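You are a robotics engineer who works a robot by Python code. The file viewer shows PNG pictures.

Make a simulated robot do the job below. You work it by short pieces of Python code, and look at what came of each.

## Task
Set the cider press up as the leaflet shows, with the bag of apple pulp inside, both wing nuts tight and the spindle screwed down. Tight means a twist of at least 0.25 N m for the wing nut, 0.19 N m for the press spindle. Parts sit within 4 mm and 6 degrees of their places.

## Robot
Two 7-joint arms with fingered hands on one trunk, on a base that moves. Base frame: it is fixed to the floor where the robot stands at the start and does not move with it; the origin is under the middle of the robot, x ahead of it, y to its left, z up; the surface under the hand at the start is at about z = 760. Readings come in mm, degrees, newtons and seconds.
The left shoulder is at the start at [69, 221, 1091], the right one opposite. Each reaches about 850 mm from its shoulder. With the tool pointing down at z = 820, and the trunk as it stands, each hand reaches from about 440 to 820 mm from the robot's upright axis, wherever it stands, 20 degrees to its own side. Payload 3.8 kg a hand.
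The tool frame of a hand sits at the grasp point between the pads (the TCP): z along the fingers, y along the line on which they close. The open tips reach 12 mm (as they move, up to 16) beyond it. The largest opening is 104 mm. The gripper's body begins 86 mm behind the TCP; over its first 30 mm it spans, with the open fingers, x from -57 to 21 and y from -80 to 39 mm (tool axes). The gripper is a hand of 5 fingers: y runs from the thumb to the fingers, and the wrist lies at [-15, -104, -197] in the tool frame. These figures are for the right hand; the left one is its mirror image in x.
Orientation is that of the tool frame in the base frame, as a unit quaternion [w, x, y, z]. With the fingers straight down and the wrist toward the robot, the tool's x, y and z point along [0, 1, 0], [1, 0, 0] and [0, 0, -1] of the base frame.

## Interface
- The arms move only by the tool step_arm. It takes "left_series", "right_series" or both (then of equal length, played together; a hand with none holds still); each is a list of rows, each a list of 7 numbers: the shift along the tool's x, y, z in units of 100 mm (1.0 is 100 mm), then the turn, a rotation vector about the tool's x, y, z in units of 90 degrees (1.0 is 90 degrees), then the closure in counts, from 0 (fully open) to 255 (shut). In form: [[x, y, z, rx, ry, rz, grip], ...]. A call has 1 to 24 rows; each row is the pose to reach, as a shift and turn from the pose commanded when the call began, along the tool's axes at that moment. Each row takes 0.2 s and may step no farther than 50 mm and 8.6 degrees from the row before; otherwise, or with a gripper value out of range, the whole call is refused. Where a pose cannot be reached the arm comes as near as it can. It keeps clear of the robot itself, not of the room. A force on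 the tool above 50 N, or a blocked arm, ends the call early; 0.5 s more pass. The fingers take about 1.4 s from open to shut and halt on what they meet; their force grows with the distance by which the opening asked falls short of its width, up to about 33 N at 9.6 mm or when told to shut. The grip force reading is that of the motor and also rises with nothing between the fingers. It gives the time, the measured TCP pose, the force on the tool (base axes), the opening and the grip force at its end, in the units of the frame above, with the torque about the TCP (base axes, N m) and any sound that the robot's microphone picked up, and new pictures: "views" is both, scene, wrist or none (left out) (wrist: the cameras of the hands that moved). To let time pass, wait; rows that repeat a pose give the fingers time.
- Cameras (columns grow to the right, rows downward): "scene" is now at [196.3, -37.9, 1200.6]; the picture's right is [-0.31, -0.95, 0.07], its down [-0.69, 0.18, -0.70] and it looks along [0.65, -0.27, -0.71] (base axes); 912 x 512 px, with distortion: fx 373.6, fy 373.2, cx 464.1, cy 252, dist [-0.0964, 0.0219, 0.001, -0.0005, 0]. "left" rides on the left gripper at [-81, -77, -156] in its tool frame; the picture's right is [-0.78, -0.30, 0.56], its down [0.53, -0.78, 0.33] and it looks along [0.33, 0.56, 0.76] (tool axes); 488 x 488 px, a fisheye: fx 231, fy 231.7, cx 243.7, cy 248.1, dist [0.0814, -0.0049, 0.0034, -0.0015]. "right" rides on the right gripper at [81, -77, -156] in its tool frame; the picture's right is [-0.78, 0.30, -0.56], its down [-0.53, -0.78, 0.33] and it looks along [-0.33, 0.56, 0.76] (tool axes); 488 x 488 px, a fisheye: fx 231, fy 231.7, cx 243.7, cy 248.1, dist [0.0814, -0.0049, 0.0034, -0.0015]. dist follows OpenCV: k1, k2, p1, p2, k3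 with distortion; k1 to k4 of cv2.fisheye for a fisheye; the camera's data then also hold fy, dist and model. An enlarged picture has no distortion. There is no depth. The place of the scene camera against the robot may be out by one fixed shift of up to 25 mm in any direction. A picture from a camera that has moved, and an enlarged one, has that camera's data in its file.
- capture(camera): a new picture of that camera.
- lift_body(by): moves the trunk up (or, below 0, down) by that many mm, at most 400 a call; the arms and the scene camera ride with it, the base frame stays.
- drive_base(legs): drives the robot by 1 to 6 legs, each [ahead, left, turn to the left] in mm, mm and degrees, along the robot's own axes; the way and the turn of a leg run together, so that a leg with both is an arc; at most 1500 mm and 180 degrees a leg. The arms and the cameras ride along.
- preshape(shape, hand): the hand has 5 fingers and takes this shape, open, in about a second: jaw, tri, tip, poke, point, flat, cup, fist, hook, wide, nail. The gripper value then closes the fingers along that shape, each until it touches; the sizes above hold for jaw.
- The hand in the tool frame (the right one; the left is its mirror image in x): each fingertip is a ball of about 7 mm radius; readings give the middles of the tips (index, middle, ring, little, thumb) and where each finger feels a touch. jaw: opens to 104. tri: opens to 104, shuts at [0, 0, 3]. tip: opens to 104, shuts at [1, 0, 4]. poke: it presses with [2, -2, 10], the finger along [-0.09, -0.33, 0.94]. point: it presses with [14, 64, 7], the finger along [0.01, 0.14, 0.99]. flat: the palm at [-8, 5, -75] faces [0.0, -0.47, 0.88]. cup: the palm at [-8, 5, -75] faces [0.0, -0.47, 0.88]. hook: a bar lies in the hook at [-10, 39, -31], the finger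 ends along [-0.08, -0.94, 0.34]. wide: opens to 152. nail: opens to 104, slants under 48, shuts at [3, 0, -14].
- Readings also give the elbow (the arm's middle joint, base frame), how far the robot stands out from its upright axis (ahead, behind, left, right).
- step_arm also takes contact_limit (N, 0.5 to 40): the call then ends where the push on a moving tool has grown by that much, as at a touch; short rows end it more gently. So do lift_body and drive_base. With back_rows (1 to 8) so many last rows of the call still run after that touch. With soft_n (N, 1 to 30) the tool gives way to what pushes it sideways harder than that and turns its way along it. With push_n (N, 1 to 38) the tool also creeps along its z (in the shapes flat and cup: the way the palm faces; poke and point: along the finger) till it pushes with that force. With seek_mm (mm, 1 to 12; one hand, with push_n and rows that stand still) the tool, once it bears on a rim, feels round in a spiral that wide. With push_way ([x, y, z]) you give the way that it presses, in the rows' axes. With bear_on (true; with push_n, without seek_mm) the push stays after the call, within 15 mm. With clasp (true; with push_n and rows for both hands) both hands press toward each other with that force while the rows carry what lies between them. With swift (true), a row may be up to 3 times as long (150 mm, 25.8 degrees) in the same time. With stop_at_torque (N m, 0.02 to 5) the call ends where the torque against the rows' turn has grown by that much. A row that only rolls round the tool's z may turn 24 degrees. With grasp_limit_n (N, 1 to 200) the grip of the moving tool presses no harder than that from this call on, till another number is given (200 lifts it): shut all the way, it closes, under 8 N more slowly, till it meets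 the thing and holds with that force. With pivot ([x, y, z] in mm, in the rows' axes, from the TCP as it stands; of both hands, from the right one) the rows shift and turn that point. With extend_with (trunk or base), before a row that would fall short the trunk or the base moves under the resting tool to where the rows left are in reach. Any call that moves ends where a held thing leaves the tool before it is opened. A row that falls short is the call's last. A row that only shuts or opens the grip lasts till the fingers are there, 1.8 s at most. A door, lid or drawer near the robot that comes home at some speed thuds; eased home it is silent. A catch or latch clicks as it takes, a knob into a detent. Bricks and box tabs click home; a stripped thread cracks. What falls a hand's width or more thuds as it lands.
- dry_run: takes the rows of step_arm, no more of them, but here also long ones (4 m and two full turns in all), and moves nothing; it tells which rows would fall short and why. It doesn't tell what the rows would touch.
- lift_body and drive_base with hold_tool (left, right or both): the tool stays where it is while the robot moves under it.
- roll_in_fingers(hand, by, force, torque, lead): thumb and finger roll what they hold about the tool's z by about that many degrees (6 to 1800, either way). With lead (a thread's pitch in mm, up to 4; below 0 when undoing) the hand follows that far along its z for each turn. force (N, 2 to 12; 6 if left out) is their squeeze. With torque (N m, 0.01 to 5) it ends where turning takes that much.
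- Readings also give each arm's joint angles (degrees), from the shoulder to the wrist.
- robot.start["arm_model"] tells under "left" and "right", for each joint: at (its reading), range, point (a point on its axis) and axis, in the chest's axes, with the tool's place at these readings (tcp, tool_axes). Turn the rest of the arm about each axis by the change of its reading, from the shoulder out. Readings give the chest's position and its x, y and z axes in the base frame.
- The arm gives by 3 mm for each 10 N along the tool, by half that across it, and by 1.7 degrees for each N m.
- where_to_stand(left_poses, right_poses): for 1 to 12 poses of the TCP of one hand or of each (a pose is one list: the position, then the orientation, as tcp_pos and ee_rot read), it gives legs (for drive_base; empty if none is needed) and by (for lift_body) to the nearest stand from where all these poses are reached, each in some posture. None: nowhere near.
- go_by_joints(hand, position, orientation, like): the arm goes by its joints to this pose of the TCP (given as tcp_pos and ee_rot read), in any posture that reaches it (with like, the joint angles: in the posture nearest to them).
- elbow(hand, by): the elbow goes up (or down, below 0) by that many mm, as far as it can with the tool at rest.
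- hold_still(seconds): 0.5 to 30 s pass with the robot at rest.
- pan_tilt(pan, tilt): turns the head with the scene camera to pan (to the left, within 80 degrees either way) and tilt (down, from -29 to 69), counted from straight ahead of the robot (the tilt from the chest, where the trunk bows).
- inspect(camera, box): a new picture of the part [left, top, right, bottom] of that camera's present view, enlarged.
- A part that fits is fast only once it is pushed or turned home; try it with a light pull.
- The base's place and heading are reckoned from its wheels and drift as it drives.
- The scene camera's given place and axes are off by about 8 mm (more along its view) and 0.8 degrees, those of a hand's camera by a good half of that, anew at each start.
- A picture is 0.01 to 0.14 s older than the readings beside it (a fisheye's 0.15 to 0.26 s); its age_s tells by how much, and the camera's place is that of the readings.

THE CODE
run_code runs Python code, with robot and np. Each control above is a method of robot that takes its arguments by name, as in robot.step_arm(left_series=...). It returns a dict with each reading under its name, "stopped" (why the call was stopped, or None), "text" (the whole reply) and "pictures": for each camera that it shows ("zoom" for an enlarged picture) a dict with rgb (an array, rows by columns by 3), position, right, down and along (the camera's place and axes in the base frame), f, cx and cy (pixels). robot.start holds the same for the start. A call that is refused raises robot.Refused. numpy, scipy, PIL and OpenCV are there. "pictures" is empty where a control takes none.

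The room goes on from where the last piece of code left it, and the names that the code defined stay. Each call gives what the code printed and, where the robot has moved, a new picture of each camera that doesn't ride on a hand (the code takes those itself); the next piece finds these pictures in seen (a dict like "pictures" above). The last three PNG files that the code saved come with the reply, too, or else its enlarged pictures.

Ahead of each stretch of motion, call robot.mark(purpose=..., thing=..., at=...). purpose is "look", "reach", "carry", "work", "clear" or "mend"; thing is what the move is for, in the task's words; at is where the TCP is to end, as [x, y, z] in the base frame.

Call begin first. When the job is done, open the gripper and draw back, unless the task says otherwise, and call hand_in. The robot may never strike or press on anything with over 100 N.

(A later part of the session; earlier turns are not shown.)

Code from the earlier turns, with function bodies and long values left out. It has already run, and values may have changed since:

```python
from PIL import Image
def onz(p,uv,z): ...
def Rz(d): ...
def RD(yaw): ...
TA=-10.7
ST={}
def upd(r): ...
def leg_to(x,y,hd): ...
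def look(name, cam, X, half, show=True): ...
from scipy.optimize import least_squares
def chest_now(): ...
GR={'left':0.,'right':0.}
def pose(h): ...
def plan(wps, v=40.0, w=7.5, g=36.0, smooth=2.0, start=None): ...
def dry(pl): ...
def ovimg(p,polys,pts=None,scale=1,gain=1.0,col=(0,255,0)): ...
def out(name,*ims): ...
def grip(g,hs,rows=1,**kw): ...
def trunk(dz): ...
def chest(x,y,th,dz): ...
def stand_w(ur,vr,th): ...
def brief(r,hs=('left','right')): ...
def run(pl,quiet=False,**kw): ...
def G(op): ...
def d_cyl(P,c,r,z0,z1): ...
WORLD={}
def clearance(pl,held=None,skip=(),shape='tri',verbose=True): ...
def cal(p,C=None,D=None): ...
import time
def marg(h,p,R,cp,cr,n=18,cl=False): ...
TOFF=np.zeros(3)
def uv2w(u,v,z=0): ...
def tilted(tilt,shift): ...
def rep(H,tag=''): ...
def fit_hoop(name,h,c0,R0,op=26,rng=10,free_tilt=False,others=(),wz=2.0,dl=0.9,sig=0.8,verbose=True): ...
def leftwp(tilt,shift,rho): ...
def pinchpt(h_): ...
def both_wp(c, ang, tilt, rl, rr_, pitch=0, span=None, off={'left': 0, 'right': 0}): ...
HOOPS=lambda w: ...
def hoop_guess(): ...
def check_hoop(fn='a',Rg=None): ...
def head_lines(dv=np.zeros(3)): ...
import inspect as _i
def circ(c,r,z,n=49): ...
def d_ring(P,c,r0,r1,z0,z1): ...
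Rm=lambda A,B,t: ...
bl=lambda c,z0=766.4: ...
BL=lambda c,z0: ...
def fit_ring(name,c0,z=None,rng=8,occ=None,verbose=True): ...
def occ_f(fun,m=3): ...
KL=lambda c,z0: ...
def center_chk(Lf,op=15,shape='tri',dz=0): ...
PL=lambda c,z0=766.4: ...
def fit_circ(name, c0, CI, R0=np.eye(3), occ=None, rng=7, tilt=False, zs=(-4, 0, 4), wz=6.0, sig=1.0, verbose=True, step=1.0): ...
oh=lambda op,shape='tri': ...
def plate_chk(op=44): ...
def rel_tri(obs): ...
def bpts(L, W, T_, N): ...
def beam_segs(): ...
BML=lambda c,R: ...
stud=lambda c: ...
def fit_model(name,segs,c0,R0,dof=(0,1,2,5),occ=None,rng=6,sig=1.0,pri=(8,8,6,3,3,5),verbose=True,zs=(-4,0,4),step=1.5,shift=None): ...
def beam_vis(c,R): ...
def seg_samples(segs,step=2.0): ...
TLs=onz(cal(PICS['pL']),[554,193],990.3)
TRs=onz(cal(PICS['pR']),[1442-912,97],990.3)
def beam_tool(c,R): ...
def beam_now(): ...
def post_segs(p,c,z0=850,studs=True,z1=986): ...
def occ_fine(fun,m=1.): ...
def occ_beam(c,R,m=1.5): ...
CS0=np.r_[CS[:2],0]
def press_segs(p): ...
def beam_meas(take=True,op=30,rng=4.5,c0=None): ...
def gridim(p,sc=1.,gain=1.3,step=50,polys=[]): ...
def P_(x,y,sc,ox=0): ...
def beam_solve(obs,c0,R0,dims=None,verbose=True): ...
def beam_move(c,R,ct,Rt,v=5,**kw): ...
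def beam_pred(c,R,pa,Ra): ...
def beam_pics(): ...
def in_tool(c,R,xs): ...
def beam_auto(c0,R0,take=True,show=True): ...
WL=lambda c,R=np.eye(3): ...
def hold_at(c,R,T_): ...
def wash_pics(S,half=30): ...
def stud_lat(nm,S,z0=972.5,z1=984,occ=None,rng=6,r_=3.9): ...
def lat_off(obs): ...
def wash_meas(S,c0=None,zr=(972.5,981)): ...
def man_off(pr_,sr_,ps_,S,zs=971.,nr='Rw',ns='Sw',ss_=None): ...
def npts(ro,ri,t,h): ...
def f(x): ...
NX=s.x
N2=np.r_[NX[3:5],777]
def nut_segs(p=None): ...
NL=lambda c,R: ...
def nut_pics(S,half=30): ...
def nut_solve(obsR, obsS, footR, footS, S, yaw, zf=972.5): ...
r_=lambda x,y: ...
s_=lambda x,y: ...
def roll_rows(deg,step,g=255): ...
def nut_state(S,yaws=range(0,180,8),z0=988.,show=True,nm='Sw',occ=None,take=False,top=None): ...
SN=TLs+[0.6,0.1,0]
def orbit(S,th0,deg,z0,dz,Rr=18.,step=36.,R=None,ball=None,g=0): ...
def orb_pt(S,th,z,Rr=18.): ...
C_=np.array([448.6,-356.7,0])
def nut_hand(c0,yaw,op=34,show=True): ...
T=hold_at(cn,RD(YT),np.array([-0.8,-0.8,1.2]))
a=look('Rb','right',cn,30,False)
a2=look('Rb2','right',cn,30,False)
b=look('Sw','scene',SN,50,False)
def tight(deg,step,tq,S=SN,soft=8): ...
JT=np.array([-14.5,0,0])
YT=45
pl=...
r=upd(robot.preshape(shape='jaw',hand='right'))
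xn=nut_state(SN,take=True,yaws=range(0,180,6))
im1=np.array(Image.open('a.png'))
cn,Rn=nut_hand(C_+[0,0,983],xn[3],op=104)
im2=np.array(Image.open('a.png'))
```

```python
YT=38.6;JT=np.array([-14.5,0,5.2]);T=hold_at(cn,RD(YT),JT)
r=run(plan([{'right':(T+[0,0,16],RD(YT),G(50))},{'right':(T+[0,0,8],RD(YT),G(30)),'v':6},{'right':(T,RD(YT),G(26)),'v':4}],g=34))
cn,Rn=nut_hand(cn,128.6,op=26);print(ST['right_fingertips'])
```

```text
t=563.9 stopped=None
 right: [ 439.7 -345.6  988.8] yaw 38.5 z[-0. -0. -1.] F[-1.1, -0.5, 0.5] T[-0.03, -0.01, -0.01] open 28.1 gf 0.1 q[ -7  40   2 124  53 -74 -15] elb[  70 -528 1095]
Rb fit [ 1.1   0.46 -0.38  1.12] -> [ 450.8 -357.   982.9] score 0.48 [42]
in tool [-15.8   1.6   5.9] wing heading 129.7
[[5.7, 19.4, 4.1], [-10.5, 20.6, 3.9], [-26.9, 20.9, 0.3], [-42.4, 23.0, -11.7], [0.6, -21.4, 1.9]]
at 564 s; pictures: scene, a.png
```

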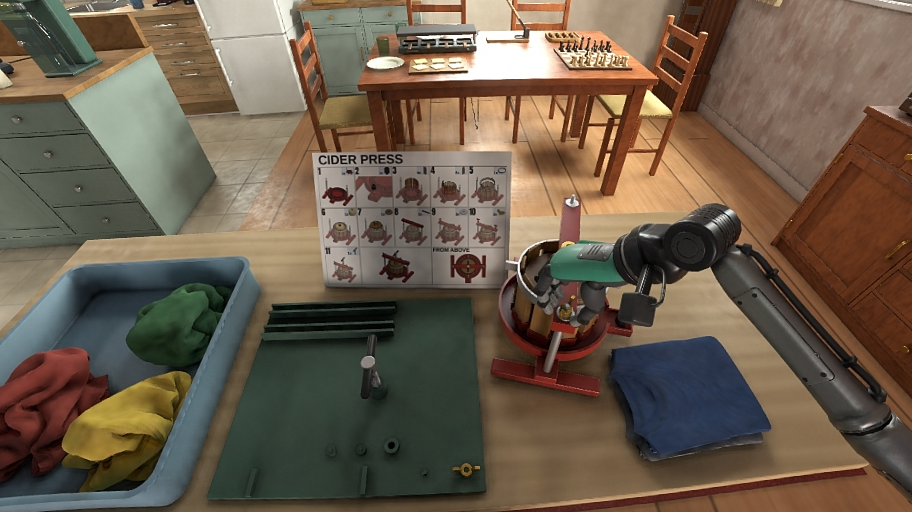

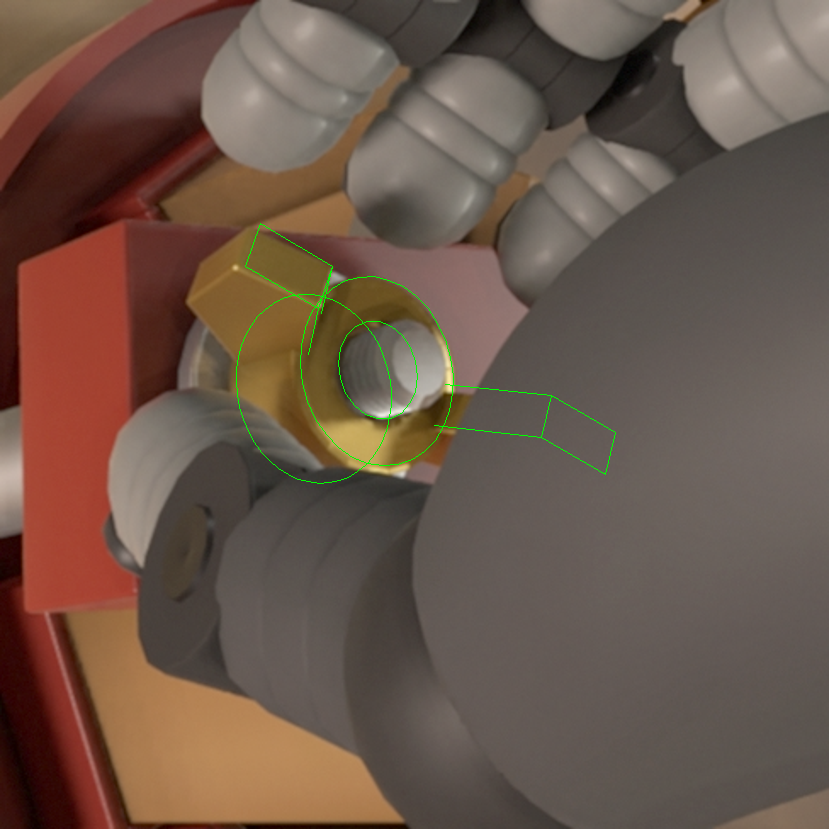

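```python
p,R=pose('right')
r=upd(robot.step_arm(right_series=[[-0.012,0.014,0.005,0,0,0,G(14)],[-0.012,0.014,0.005,0,0,0,G(3)],[-0.012,0.014,0.005,0,0,0,G(3)]],grasp_limit_n=200,views='none'));GR['right']=G(3);brief(r,['right']);print(ST['right_fingertips'])
time.sleep(0.3);a2=look('Rb2','right',cn,32,False);b=look('Sw','scene',SN,55,False)
out('a',ovimg(a2,[],gain=1.5,scale=1.3),ovimg(b,[],gain=1.4,scale=1.2))
```

```text
t=565.8 stopped=None
 right: [ 442.6 -345.1  986.6] yaw 38.7 z[-0.  0. -1.] F[0.1, 1.8, 0.4] T[0.0, -0.02, 0.16] open 6.3 gf 14.3 q[ -6  40   2 124  53 -74 -15] elb[  73 -526 1095]
 {'left_mean force': [0.24, -0.01, -0.01], 'right_mean force': [-0.1, 1.3, 0.15], 'right_touch': [[5.8, 1.9, 2.1], [-13.3, 7.6, 4.0], [-27.6, 1.0, 0.3], None, [0.4, -3.0, 0.4]]}
[[5.7, 2.6, 2.1], [-10.9, 13.3, 4.4], [-27.3, 7.6, 0.5], [-42.5, 6.2, -11.5], [0.3, -6.0, 1.3]]
at 566 s; pictures: scene, a.png
```

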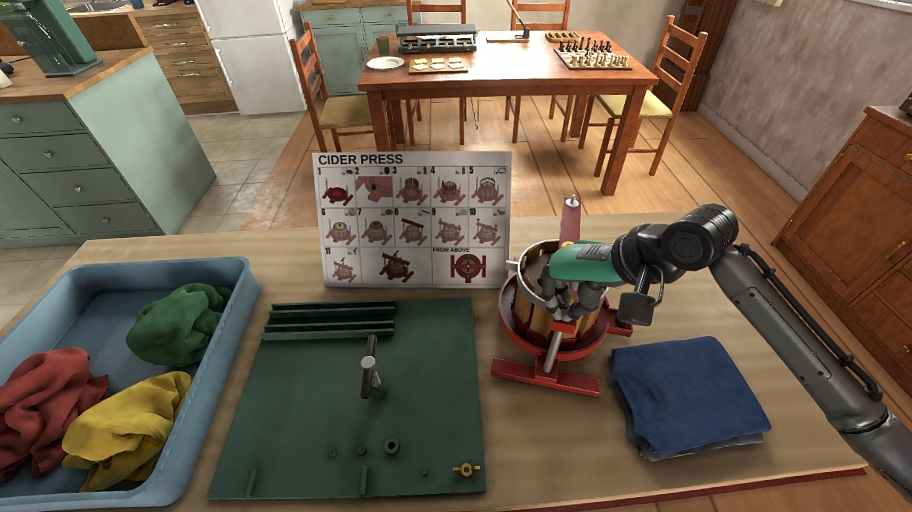

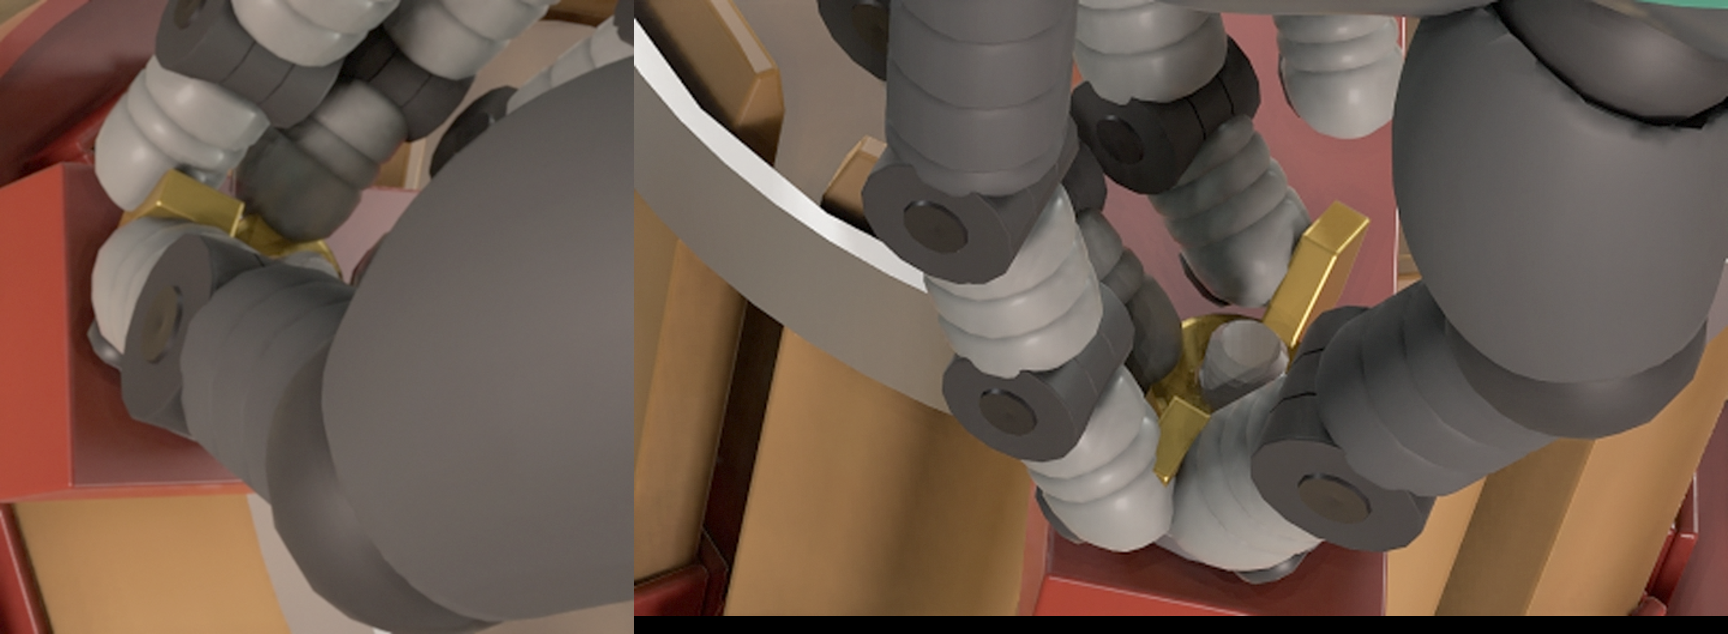

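```python
JP=np.array([-14.5,0.,5])
def axis_torque(r=None,piv=None):
    p,R=pose('right');d=R@(JP if piv is None else piv)/1000;F=np.array(ST['right_force']);return ST['right_ft_torque'][2]-np.cross(d,F)[2]
def tightJ(deg,step,tq,S=SN,soft=None):
    r=upd(robot.step_arm(right_series=roll_rows(deg,step,GR['right']),pivot=list(JP),stop_at_torque=tq,views='none',**({'soft_n':soft} if soft else {})));brief(r,['right']);print(ST['right_fingertips'],r.get('heard'),'axis torque %.2f'%axis_torque())
    time.sleep(0.3);a2=look('Rb2','right',pose('right')[0]+pose('right')[1]@JP,32,False);b=look('Sw','scene',S,55,False)
    out('a',ovimg(a2,[],gain=1.5,scale=1.3),ovimg(b,[],gain=1.4,scale=1.2));return r
robot.mark(purpose='work',thing='wing nut',at=list(pose('right')[0]))
r=tightJ(40,2,0.2)
```

```text
t=572.7 stopped=None
 right: [ 451.1 -342.8  988.1] yaw -1.0 z[ 0.  0. -1.] F[-1.8, -1.0, 0.5] T[0.0, -0.01, 0.32] open 7.0 gf 14.9 q[ -6  28  -4 131  16 -84  23] elb[  69 -472 1056]
 {'right_touch': [None, [-11.7, 7.9, 6.4], [-29.1, 6.3, 1.7], None, [1.0, -8.1, 3.1]]}
[[6.6, 2.5, 1.1], [-13.0, 11.6, 4.1], [-28.2, 10.8, 1.0], [-42.5, 6.2, -11.5], [-0.1, -13.9, 3.5]] None axis torque 0.35
at 573 s; pictures: scene, a.png
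```

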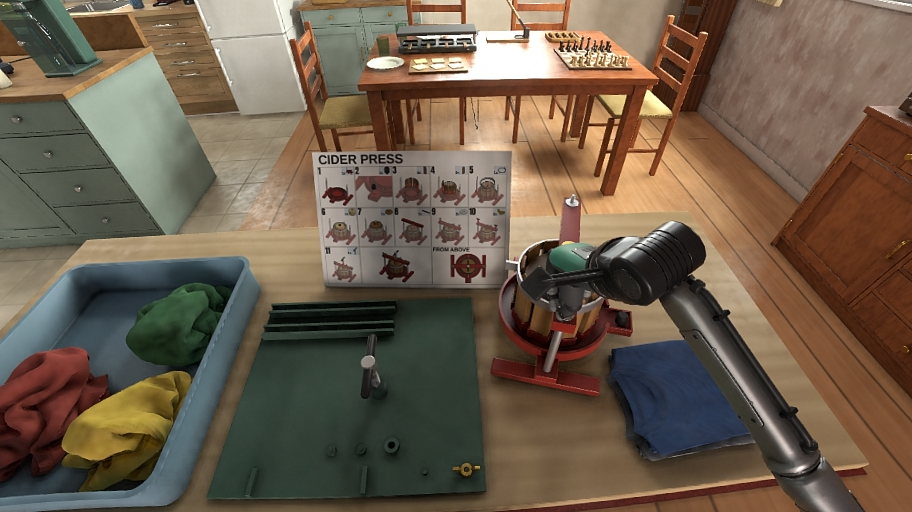

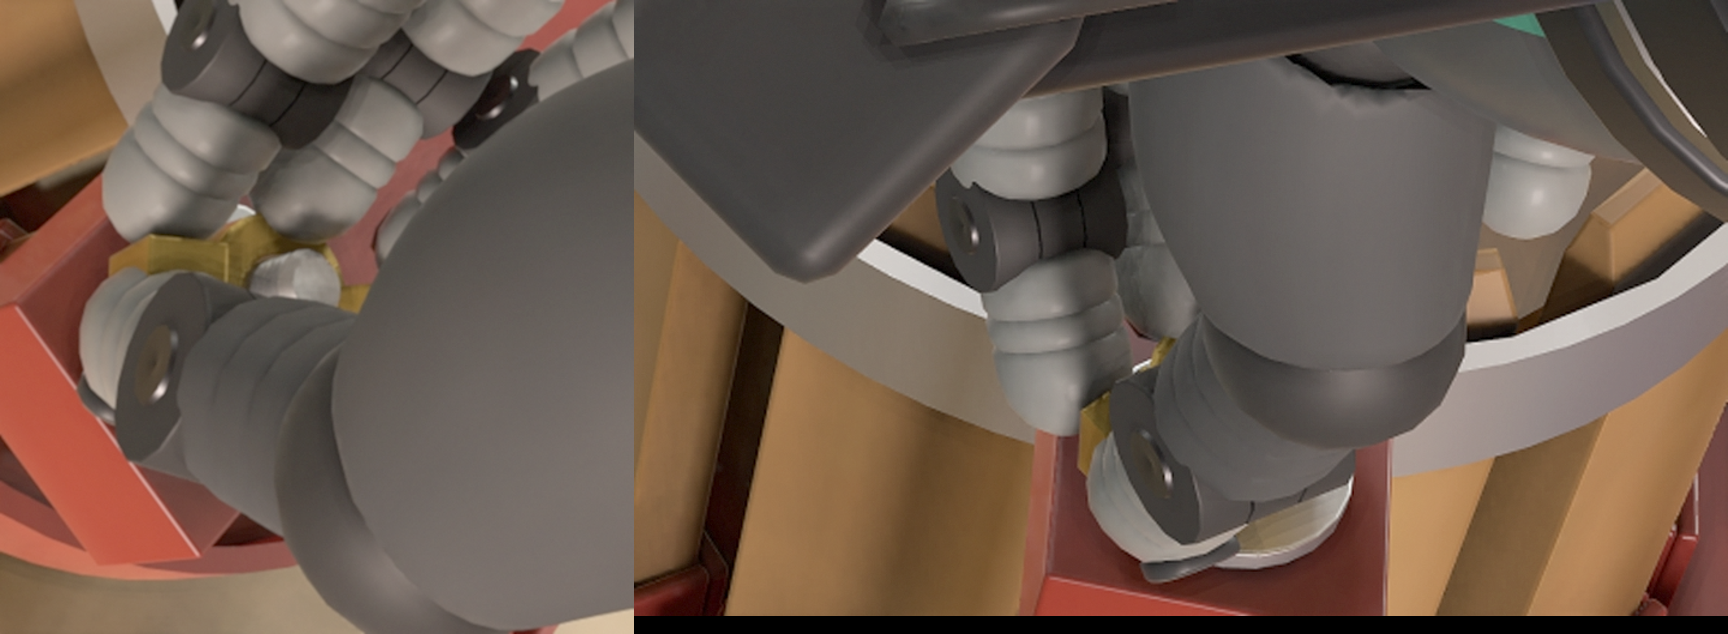

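```python
def avg_torque(n=6,piv=None):
    L=[]
    for i in range(n):
        r=robot.capture(camera='right')
        if 'right_ft_torque' not in r: return None
        p,R=pose('right');d=R@(JP if piv is None else piv)/1000;L.append((r['right_ft_torque'][2],r['right_ft_torque'][2]-np.cross(d,r['right_force'])[2],*r['right_force']))
    L=np.array(L);print('Tz, axis torque, F:',np.round(L.mean(0),3),'sd',np.round(L.std(0),3));return L.mean(0)
t_=avg_torque();print(t_)
```

```text
None
at 573 s; pictures: none, as the robot has not moved
```

```python
r=upd(robot.hold_still(seconds=0.5));print([l for l in r['text'].split('\n') if 'right' in l and('force' in l or 'torque' in l or 'touch' in l)],axis_torque())
```

```text
['right_force: [-1.5, -1.4, 0.1]', 'right_mean force: [-1.29, -0.83, 0.41]', 'right_ft_torque: [0.02, -0.02, 0.29]', 'right_grip_force: 12.7', 'right_touch: [[3.7, -4.3, 1.8], [-10.8, 8.1, 5.1], [-28.6, 7.3, 0.9], -, [1.8, -8.0, 3.1]]'] 0.31140180341298157
at 573 s; pictures: scene
```

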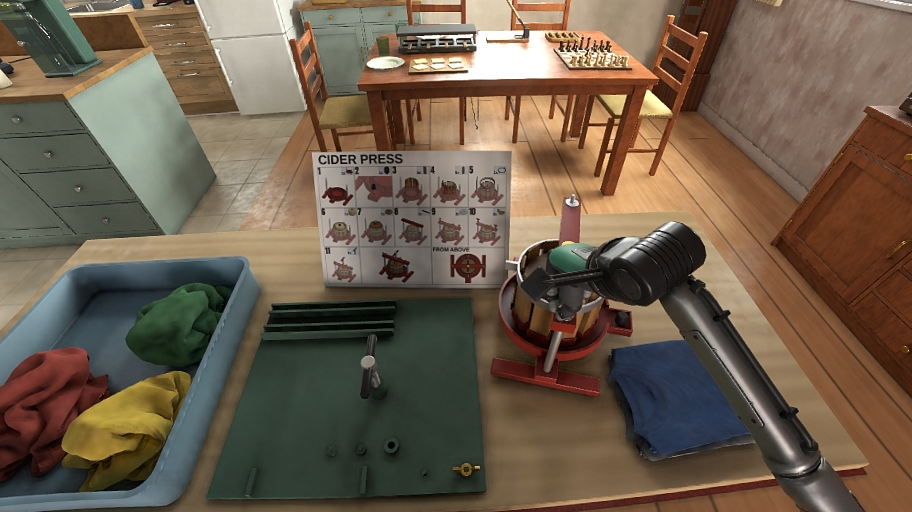

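```python
r=tightJ(10,2,0.1)
```

```text
t=574.7 stopped=None
 right: [ 452.8 -342.4  989.2] yaw -10.9 z[ 0.  0. -1.] F[-3.4, -3.6, 2.8] T[-0.02, 0.04, 0.28] open 6.2 gf 12.4 q[ -4  24  -6 131   6 -88  31] elb[  75 -456 1047]
 {'right_touch': [[3.4, -5.6, 1.1], [-10.3, 8.2, 5.7], [-28.3, 8.0, 0.7], None, [0.9, -8.9, 3.4]]}
[[5.2, -0.2, 1.0], [-11.6, 11.5, 3.7], [-27.6, 12.5, 1.1], [-42.5, 6.2, -11.5], [-0.4, -13.0, 3.6]] None axis torque 0.32
at 575 s; pictures: scene, a.png
```

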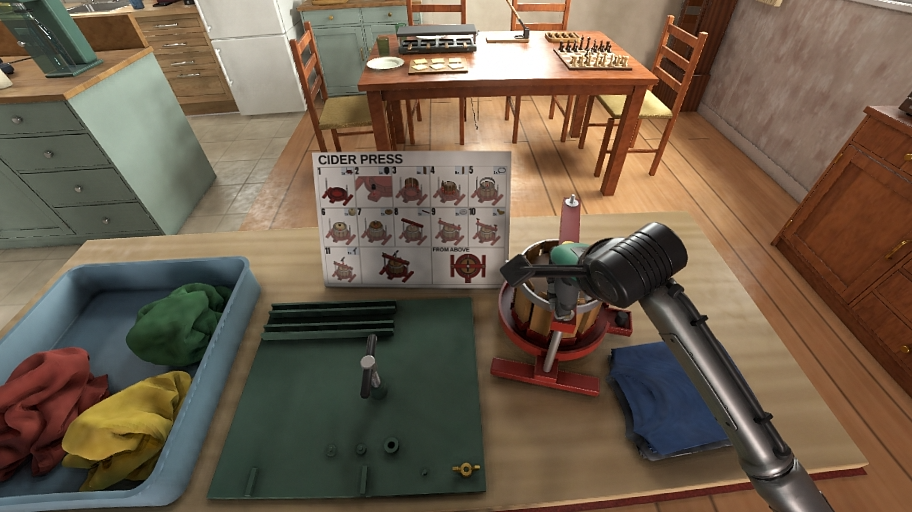

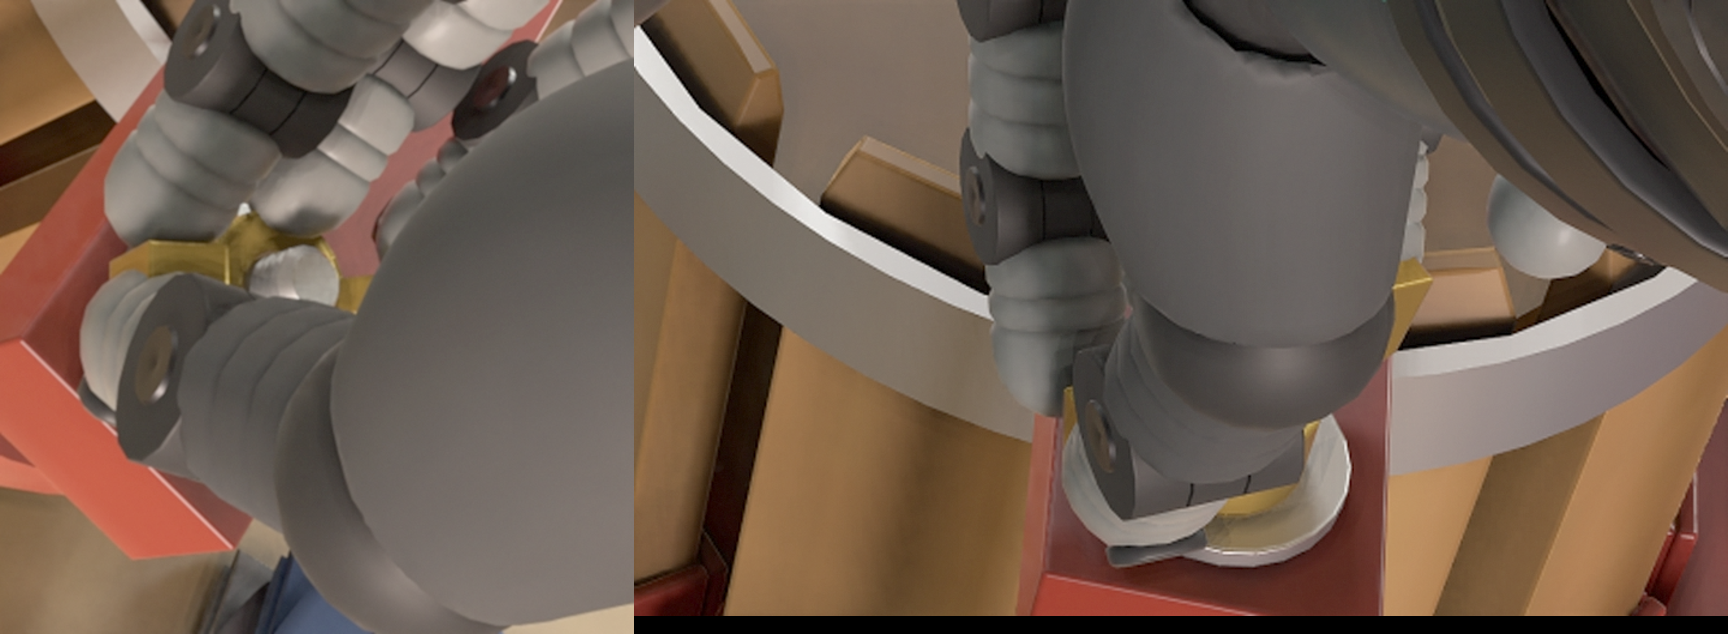

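```python
r=tightJ(14,2,0.12,soft=3)
```

```text
t=577.4 stopped=None
 right: [ 456.  -344.4  988.6] yaw -24.9 z[ 0.  0. -1.] F[-3.1, 0.1, -0.2] T[0.03, 0.0, 0.38] open 6.8 gf 13.5 q[ -2  20 -10 129  -5 -95  41] elb[  84 -430 1040]
 {'right_touch': [None, [-11.2, 8.1, 5.3], [-28.6, 10.1, 1.1], None, [0.6, -9.1, 3.2]]}
[[5.2, -0.2, 1.0], [-10.7, 12.3, 4.0], [-27.4, 14.5, 2.3], [-42.5, 6.2, -11.5], [-1.8, -14.1, 2.7]] None axis torque 0.42
at 577 s; pictures: scene, a.png
```

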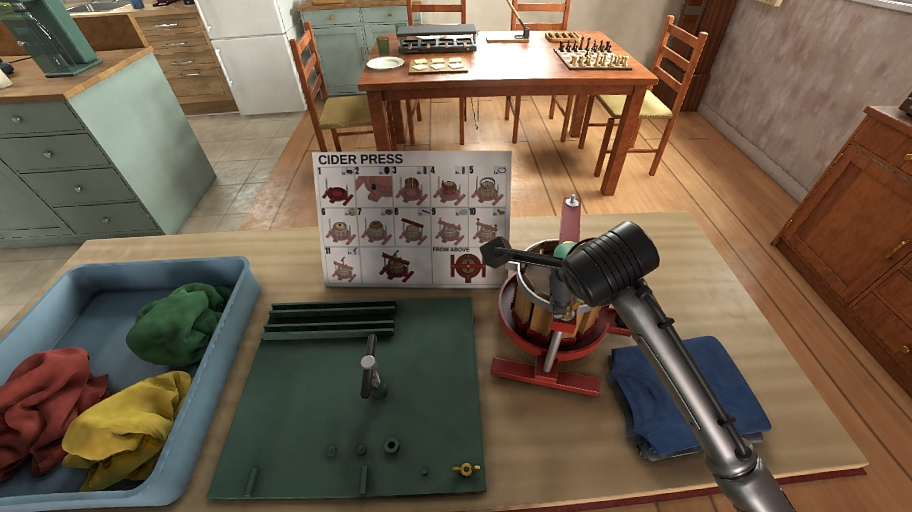

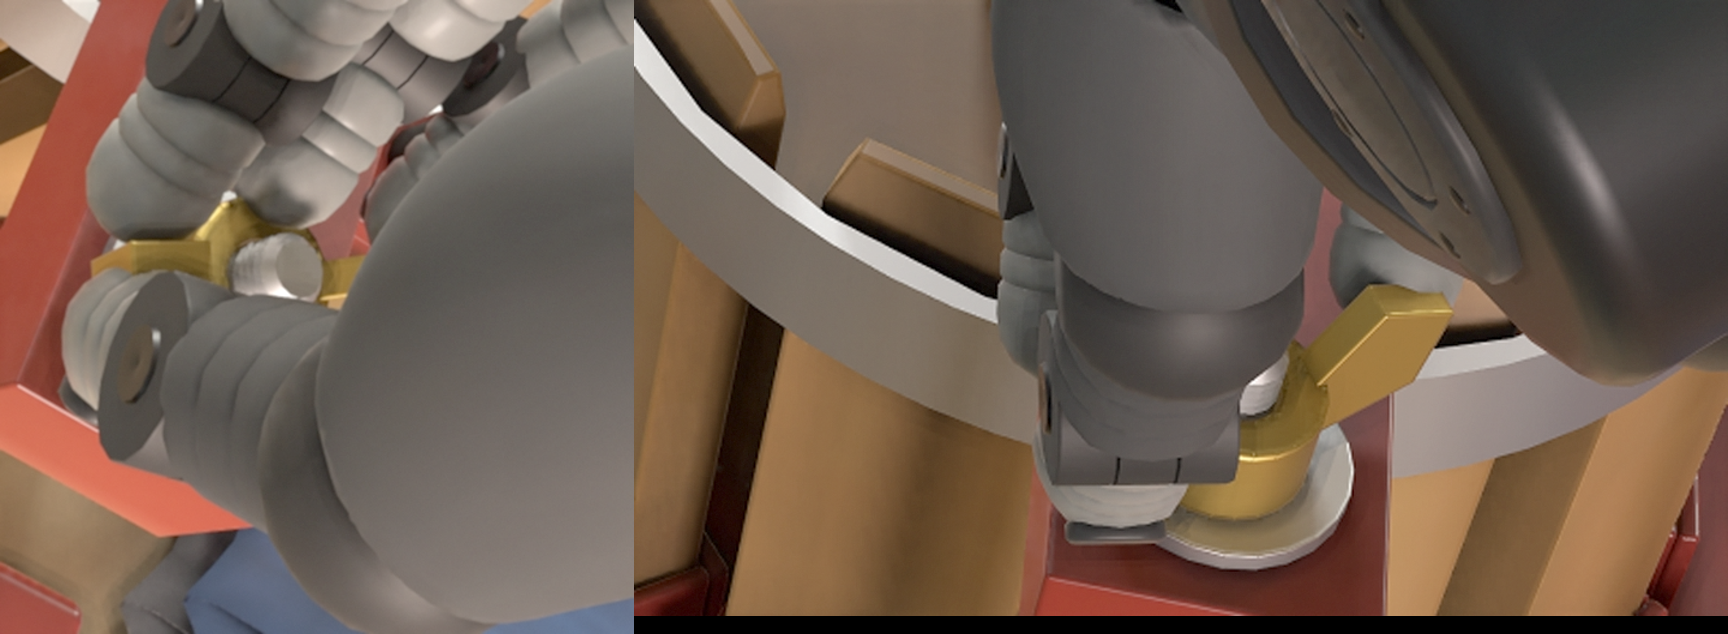

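```python
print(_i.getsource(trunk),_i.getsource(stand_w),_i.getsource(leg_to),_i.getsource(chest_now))
print(ST['robot x, y, heading'],ST['stands out'],chest_now())
for dz in(-150,-100,-50,0,50,100,150,200): print(dz,np.round(trunk(dz)[0]),np.round(trunk(dz)[1][:,0],2))
```

```text
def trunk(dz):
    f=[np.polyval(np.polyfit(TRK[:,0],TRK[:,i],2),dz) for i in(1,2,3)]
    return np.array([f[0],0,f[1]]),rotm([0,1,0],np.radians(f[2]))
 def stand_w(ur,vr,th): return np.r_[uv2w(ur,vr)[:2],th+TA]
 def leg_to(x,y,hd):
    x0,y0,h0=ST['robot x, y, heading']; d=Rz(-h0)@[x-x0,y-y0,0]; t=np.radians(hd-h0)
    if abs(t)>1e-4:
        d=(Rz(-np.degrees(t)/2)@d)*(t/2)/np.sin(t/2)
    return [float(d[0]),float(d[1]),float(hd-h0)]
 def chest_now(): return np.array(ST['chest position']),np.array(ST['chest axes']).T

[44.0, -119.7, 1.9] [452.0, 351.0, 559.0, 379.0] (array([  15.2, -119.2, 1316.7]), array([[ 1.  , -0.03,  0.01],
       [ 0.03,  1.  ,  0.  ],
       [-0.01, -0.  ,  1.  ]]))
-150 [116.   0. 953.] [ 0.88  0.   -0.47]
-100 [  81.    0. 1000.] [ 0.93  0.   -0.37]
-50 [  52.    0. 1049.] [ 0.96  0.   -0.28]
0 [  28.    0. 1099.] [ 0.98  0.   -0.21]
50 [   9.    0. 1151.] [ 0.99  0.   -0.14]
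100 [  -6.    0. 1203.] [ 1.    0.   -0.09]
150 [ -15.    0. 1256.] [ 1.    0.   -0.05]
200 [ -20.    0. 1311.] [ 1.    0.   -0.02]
at 577 s; pictures: none, as the robot has not moved
```

```python
Y=np.arange(-150,211,20);print('yaw      ',Y)
SPW=uv2w(488,35,0)
for (dx,dy,dth,dz) in((0,0,0,70),(0,0,0,130),(0,0,25,210),(-15,-80,25,210),(0,0,25,130),(-15,-100,35,150)):
    cp,cr=chest(44+dx,-119.7+dy,1.9+dth,dz);print(dx,dy,dth,dz,np.round(cp))
    for n_,c in(('far',TRs+[0,0,0]),('mid',CS0+[0,0,1050])):
        print('  ',n_.ljust(5),np.array([round(marg('right',c,RD(y),cp,cr,10)) for y in Y]))
    print('   n2',round(marg('right',np.r_[N2[:2],780],RD(-9.5),cp,cr,10)),'spindle',[round(marg('right',SPW+[0,0,870],RD(y),cp,cr,10)) for y in(-10,35,80,125)])
```

```text
yaw       [-150 -130 -110  -90  -70  -50  -30  -10   10   30   50   70   90  110  130  150  170  190  210]
0 0 0 70 [  46. -120. 1171.]
   far   [-1 -1 -1 19 29 24 37 48 56 55 45 -1 -1 -1 -1 -1 -1 -1 -1]
   mid   [-1 -1 -1  4 14 23 27 30 33 39 44 37 25 12 10 -1 -1  3 -1]
   n2 6 spindle [25, 32, 43, 41]
0 0 0 130 [  32. -120. 1235.]
   far   [-1 -1 -1 25 31 31 43 55 62 57 38 -1 -1 -1 -1 -1 -1 -1 -1]
   mid   [-1 -1  2  9 19 23 22 31 35 41 50 41 29 16 14  3  1  6 -1]
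   n2 18 spindle [28, 40, 48, 37]
0 0 25 210 [  26. -129. 1322.]
   far   [-1 24 25 21 29 41 47 52 51 54 51 39 -1 -1 -1 -1 -1 -1 -1]
   mid   [12  6 13 23 25 19 16 17 21 27 34 39 37 32 20 17 18 21 12]
   n2 27 spindle [32, 33, 42, 53]
-15 -80 25 210 [  11. -209. 1322.]
   far   [-1 18 23 18 24 33 47 51 54 62 51 42 29 -1 -1 -1 -1 -1 -1]
   mid   [12  4  7 10 19 23 18 17 19 24 31 33 26 35 23 12 12 18 12]
   n2 34 spindle [32, 46, 54, 51]
0 0 25 130 [  33. -125. 1235.]
   far   [10 21 21 24 32 33 32 45 47 48 42 32 20 -1 -1 -1 -1 -1 10]
   mid   [ 8  6 10 15 22 16 13 14 18 25 31 36 34 24 13 15 12 14  8]
   n2 8 spindle [25, 20, 29, 47]
-15 -100 35 150 [  17. -229. 1256.]
   far   [15 20 20 26 34 35 33 37 41 40 44 39 28 20 11 -1 -1  6 15]
   mid   [11  5  5 13 19 13  9  8 10 15 23 29 36 33 21 13 19 19 11]
   n2 20 spindle [25, 31, 38, 53]
at 577 s; pictures: none, as the robot has not moved
```

```python
robot.mark(purpose='clear',thing='wing nut',at=list(pose('right')[0]+[0,0,50]))
r=grip(G(40),['right'])
p,R=pose('right');r=run(plan([{'right':(p+[0,0,55],R,None)}],v=22))
xn=nut_state(SN,take=True,yaws=range(0,180,6),show=False)
robot.mark(purpose='reach',thing='wing nut',at=list(N2))
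r=upd(robot.drive_base(legs=[[0,0,25]]));brief(r,['right','left']);print(ST['robot x, y, heading'],ST['chest position'])
r=upd(robot.pan_tilt(pan=-42,tilt=48))
time.sleep(0.3)
a1=look('pL','scene',TLs-[0,0,10],70,False);a2=look('pR','scene',TRs-[0,0,10],80,False);a3=look('n2','scene',N2,70,False);a4=look('sp','scene',SPW+[0,0,830],110,False)
out('a',gridim(cal(a1),1.,polys=stud(SN)[:2]),gridim(cal(a2),1.,polys=stud(TRs)[:2]));out('b',gridim(cal(a3),1.,polys=NL(N2,Rz(80.5))),gridim(cal(a4),1.))
```

```text
t=579.7 stopped=None
 right: [ 457.3 -344.4  988.3] yaw -25.4 z[ 0.  0. -1.] F[0.5, -0.2, 0.2] T[-0.03, -0.02, 0.04] open 39.1 gf 0.1 q[ -2  20 -10 129  -6 -95  42] elb[  84 -427 1041]
 {'left_mean force': [-0.04, 0.04, -0.3], 'right_mean force': [-0.79, -0.1, 0.03]}
t=581.2 stopped=None
 right: [ 458.5 -345.3 1044.7] yaw -25.4 z[ 0.01  0.   -1.  ] F[-0.3, -0.5, 0.8] T[0.0, 0.02, -0.01] open 39.1 gf 0.1 q[   6   19   -9  133   -4 -105   38] elb[ 117 -426 1044]
nut [ -0.05   0.02 983.96  92.48] score 0.45
t=583.0 stopped=None
 right: [ 516.  -141.8 1042.6] yaw 0.3 z[ 0.  0. -1.] F[0.4, 0.1, 1.0] T[-0.02, 0.03, -0.01] open 39.1 gf 0.0 q[   5   19   -9  133   -4 -105   38] elb[ 244 -363 1041]
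 left: [ 153.3  485.5 1150.2] yaw 45.4 z[-0.01 -0.   -1.  ] F[0.2, 0.1, -0.1] T[0.04, 0.02, 0.01] open 22.3 gf 0.1 q[ 45 116 -50 121  82 -47  38] elb[-229  298 1408]
[44.4, -116.6, 27.6] [19.5, -128.5, 1318.6]
at 584 s; pictures: scene, a.png, b.png
```

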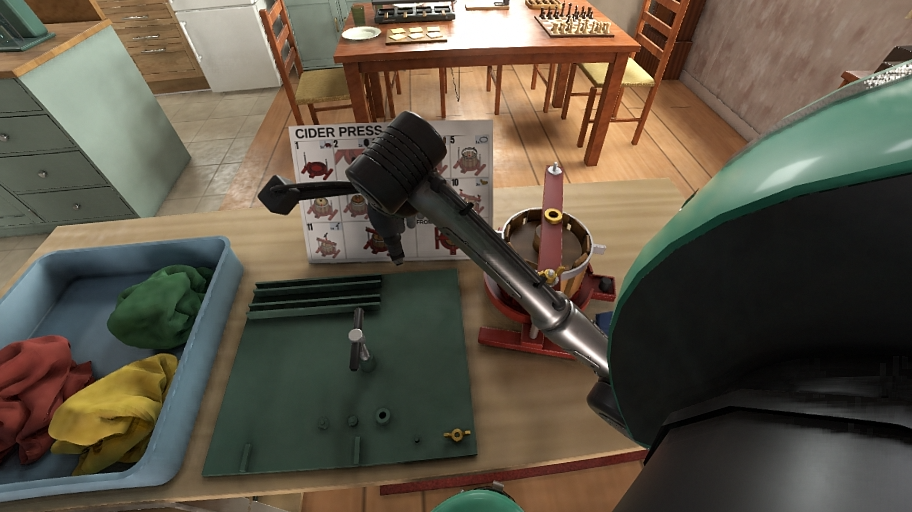

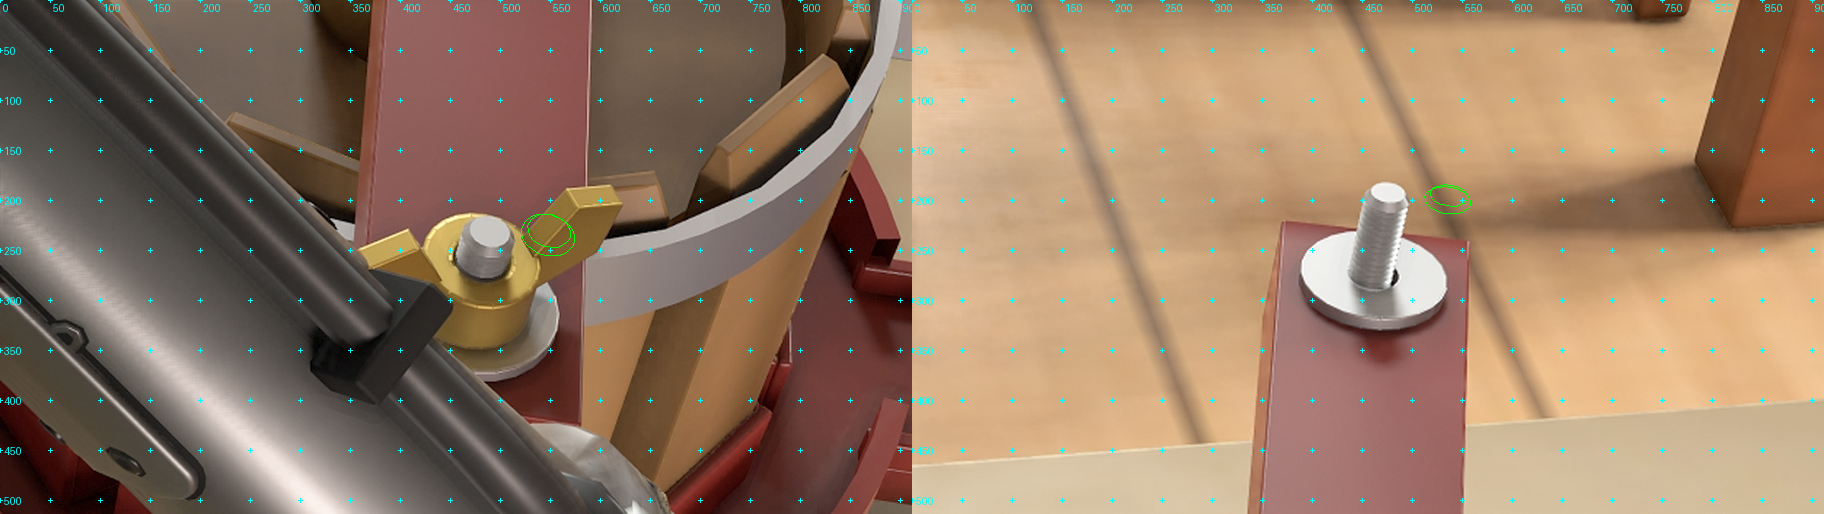

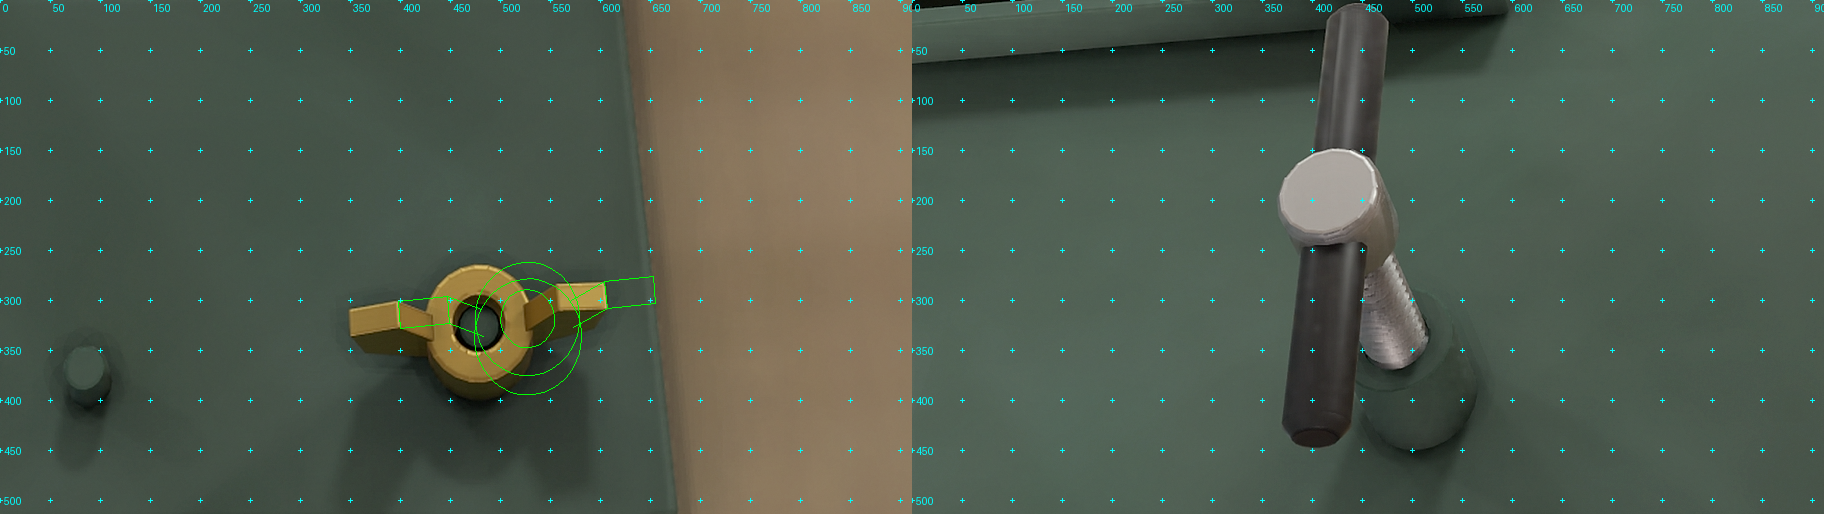

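```python
new=np.array([onz(cal(a1),[490,232],990.3),onz(cal(a2),[475,191],990.3),onz(cal(a3),[478,324],777)]);old=np.array([SN,TRs,N2]);print(new-old)
def f(x): return ((old-old.mean(0))@Rz(x[2]).T+old.mean(0)+[x[0],x[1],0]-new)[:,:2].ravel()
s=least_squares(f,np.zeros(3));print(s.x,s.fun);om=old.mean(0)*[1,1,0];XF=lambda P,x=s.x,om=om:(np.array(P,float)-om)@Rz(x[2]).T+om+[x[0],x[1],0]
TOFF=XF(TOFF);TA+=s.x[2];SN=TLs=new[0];TRs=new[1];N2=new[2];CS=(TLs+TRs)/2;CS0=CS*[1,1,0];CC=CS0.copy();AS=np.degrees(np.arctan2(*(TLs-TRs)[1::-1]));print(CS,AS,np.linalg.norm(TLs-TRs))
WORLD['nutL']=lambda P:d_cyl(P,TLs,21,972,994)
YN2=NX[5]+s.x[2]-90;H2=np.r_[N2[:2],812]+[-2,-4,0]
pl=plan([{'right':(np.array([420,-160,960.]),RD(-5),None)},{'right':(H2+[8,2,45],RD(YN2),None)},{'right':(H2,RD(YN2),None),'v':28}])
clearance(pl,shape='jaw');dry(pl)
r=run(pl)
r=upd(robot.preshape(shape='tri',hand='right'));GR['right']=0
cn,Rn=nut_hand(N2+[-2,-4,1],YN2+90,op=104)
```

```text
[[2.06 8.73 0.  ]
 [4.05 9.97 0.  ]
 [1.27 8.16 0.  ]]
[2.46 8.95 0.37] [ 0.52 -0.03 -0.7   0.31  0.17 -0.28]
[ 575.16 -403.28  990.3 ] 154.55822789516668 271.6648373022074
clear: r-beam 102@6[-45  40 -53] | r-nutL 105@6[-45  40 -53] | r-postL 121@7[-45  40 -53] | r-spindle 123@6[ 6 27  3] | r-placed 152@5[-43  36 -28]
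11 rows; every row is in reach
right fingertips at the last pose, as now bent (base frame): [[351.0, -172.0, 808.0], [348.0, -188.0, 808.0], [347.0, -205.0, 812.0], [347.0, -219.0, 824.0], [296.0, -169.0, 809.0]]
t=587.5 stopped=None
 right: [ 322.4 -174.1  812.6] yaw -8.6 z[ 0.  0. -1.] F[0.3, -1.0, 1.1] T[0.0, 0.01, 0.03] open 39.1 gf 0.1 q[-37  20 -27 125 -39 -72  78] elb[  63 -453 1080]
Rb fit [ 1.42 -6.08 -0.4   0.05] -> [ 324.9 -179.2  777.6] score 0.50 [96]
in tool [-4.8  3.2 35. ] wing heading 81.0
at 589 s; pictures: scene, a.png
```

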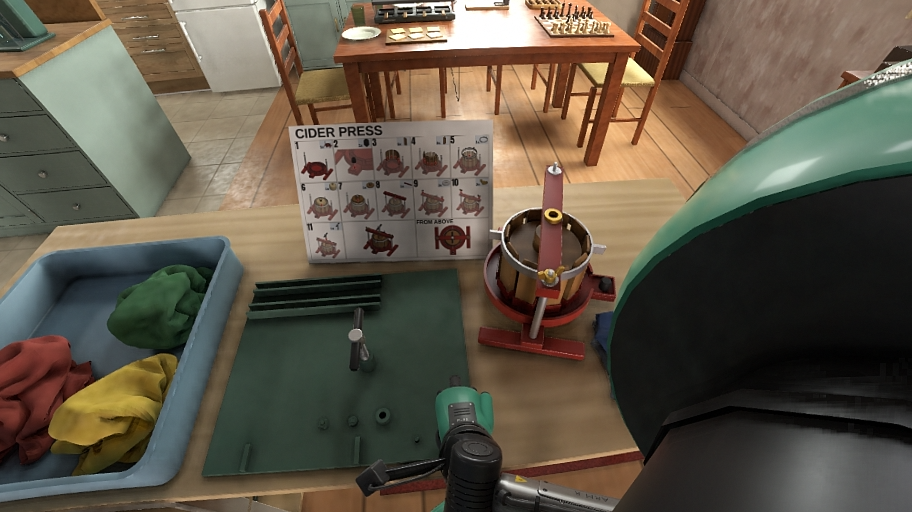

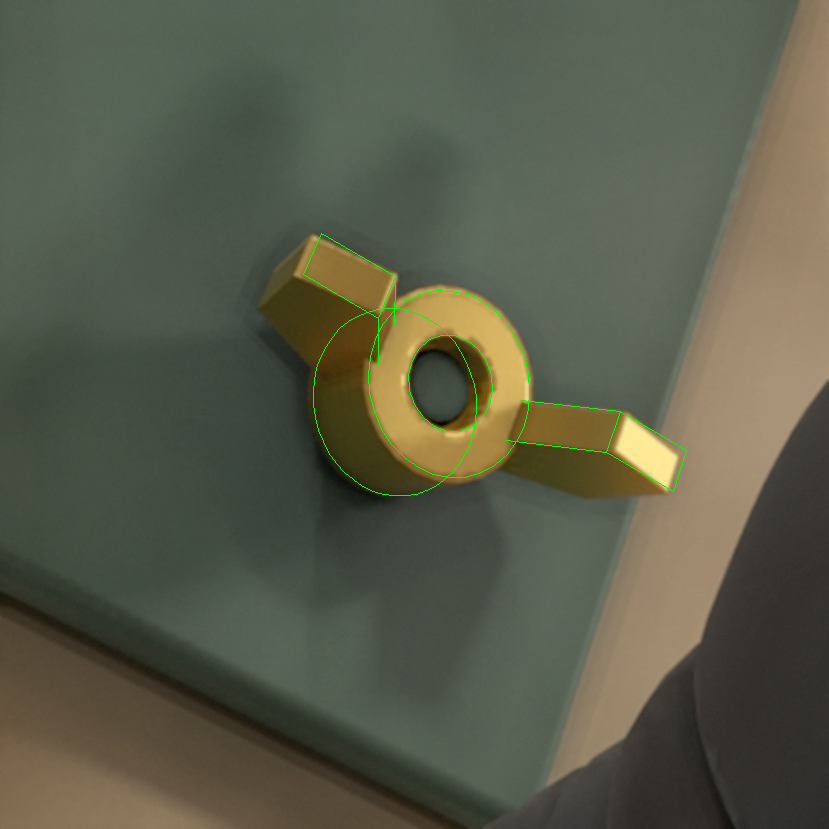

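```python
YN2=-9;K=hold_at(cn+[-1,0.5,2],RD(YN2),np.array([-0.6,-0.8,2.5]))
r=run(plan([{'right':(K+[0,0,18],RD(YN2),G(50))},{'right':(K+[0,0,7],RD(YN2),G(32)),'v':8}],g=32))
cn,Rn=nut_hand(cn+[-1,0.5,2],81,op=32,show=False)
K=hold_at(cn,RD(YN2),np.array([-0.6,-0.8,2.5]))
r=run(plan([{'right':(K+[0,0,3],RD(YN2),None)},{'right':(K-[0,0,5],RD(YN2),None)}],v=2.5,smooth=1),contact_limit=3)
cn,Rn=nut_hand(cn,81,op=32)
```

```text
t=593.1 stopped=None
 right: [ 326.6 -177.8  789. ] yaw -9.2 z[ 0.  0. -1.] F[0.2, 0.3, -0.4] T[0.03, 0.0, -0.01] open 32.4 gf 0.0 q[-36  19 -26 120 -39 -69  80] elb[  66 -452 1076]
Rb fit [-2.35  1.27  0.06  0.5 ] -> [ 321.6 -177.4  779.7] score 0.56 [69]
in tool [-0.4 -5.   9.3] wing heading 81.5
t=595.0 stopped=stopped in row 7 (right hand): the force on the tool changed by as much as was asked; the commanded pose now lies on the row's line, as far along as the tool got
 right: [ 322.1 -175.9  780.9] yaw -9.2 z[ 0.   -0.01 -1.  ] F[-0.2, -0.6, 1.0] T[0.03, 0.02, 0.0] open 33.2 gf 0.0 q[-36  18 -27 118 -40 -68  81] elb[  62 -447 1074]
 {'right_touch': [None, None, None, None, [4.4, -27.7, 11.4]]}
Rb fit [ 1.85 -0.47  0.64  0.26] -> [ 323.4 -177.9  780.3] score 0.51 [87]
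in tool [-1.7  1.6  0.6] wing heading 81.3
at 595 s; pictures: scene, a.png
```

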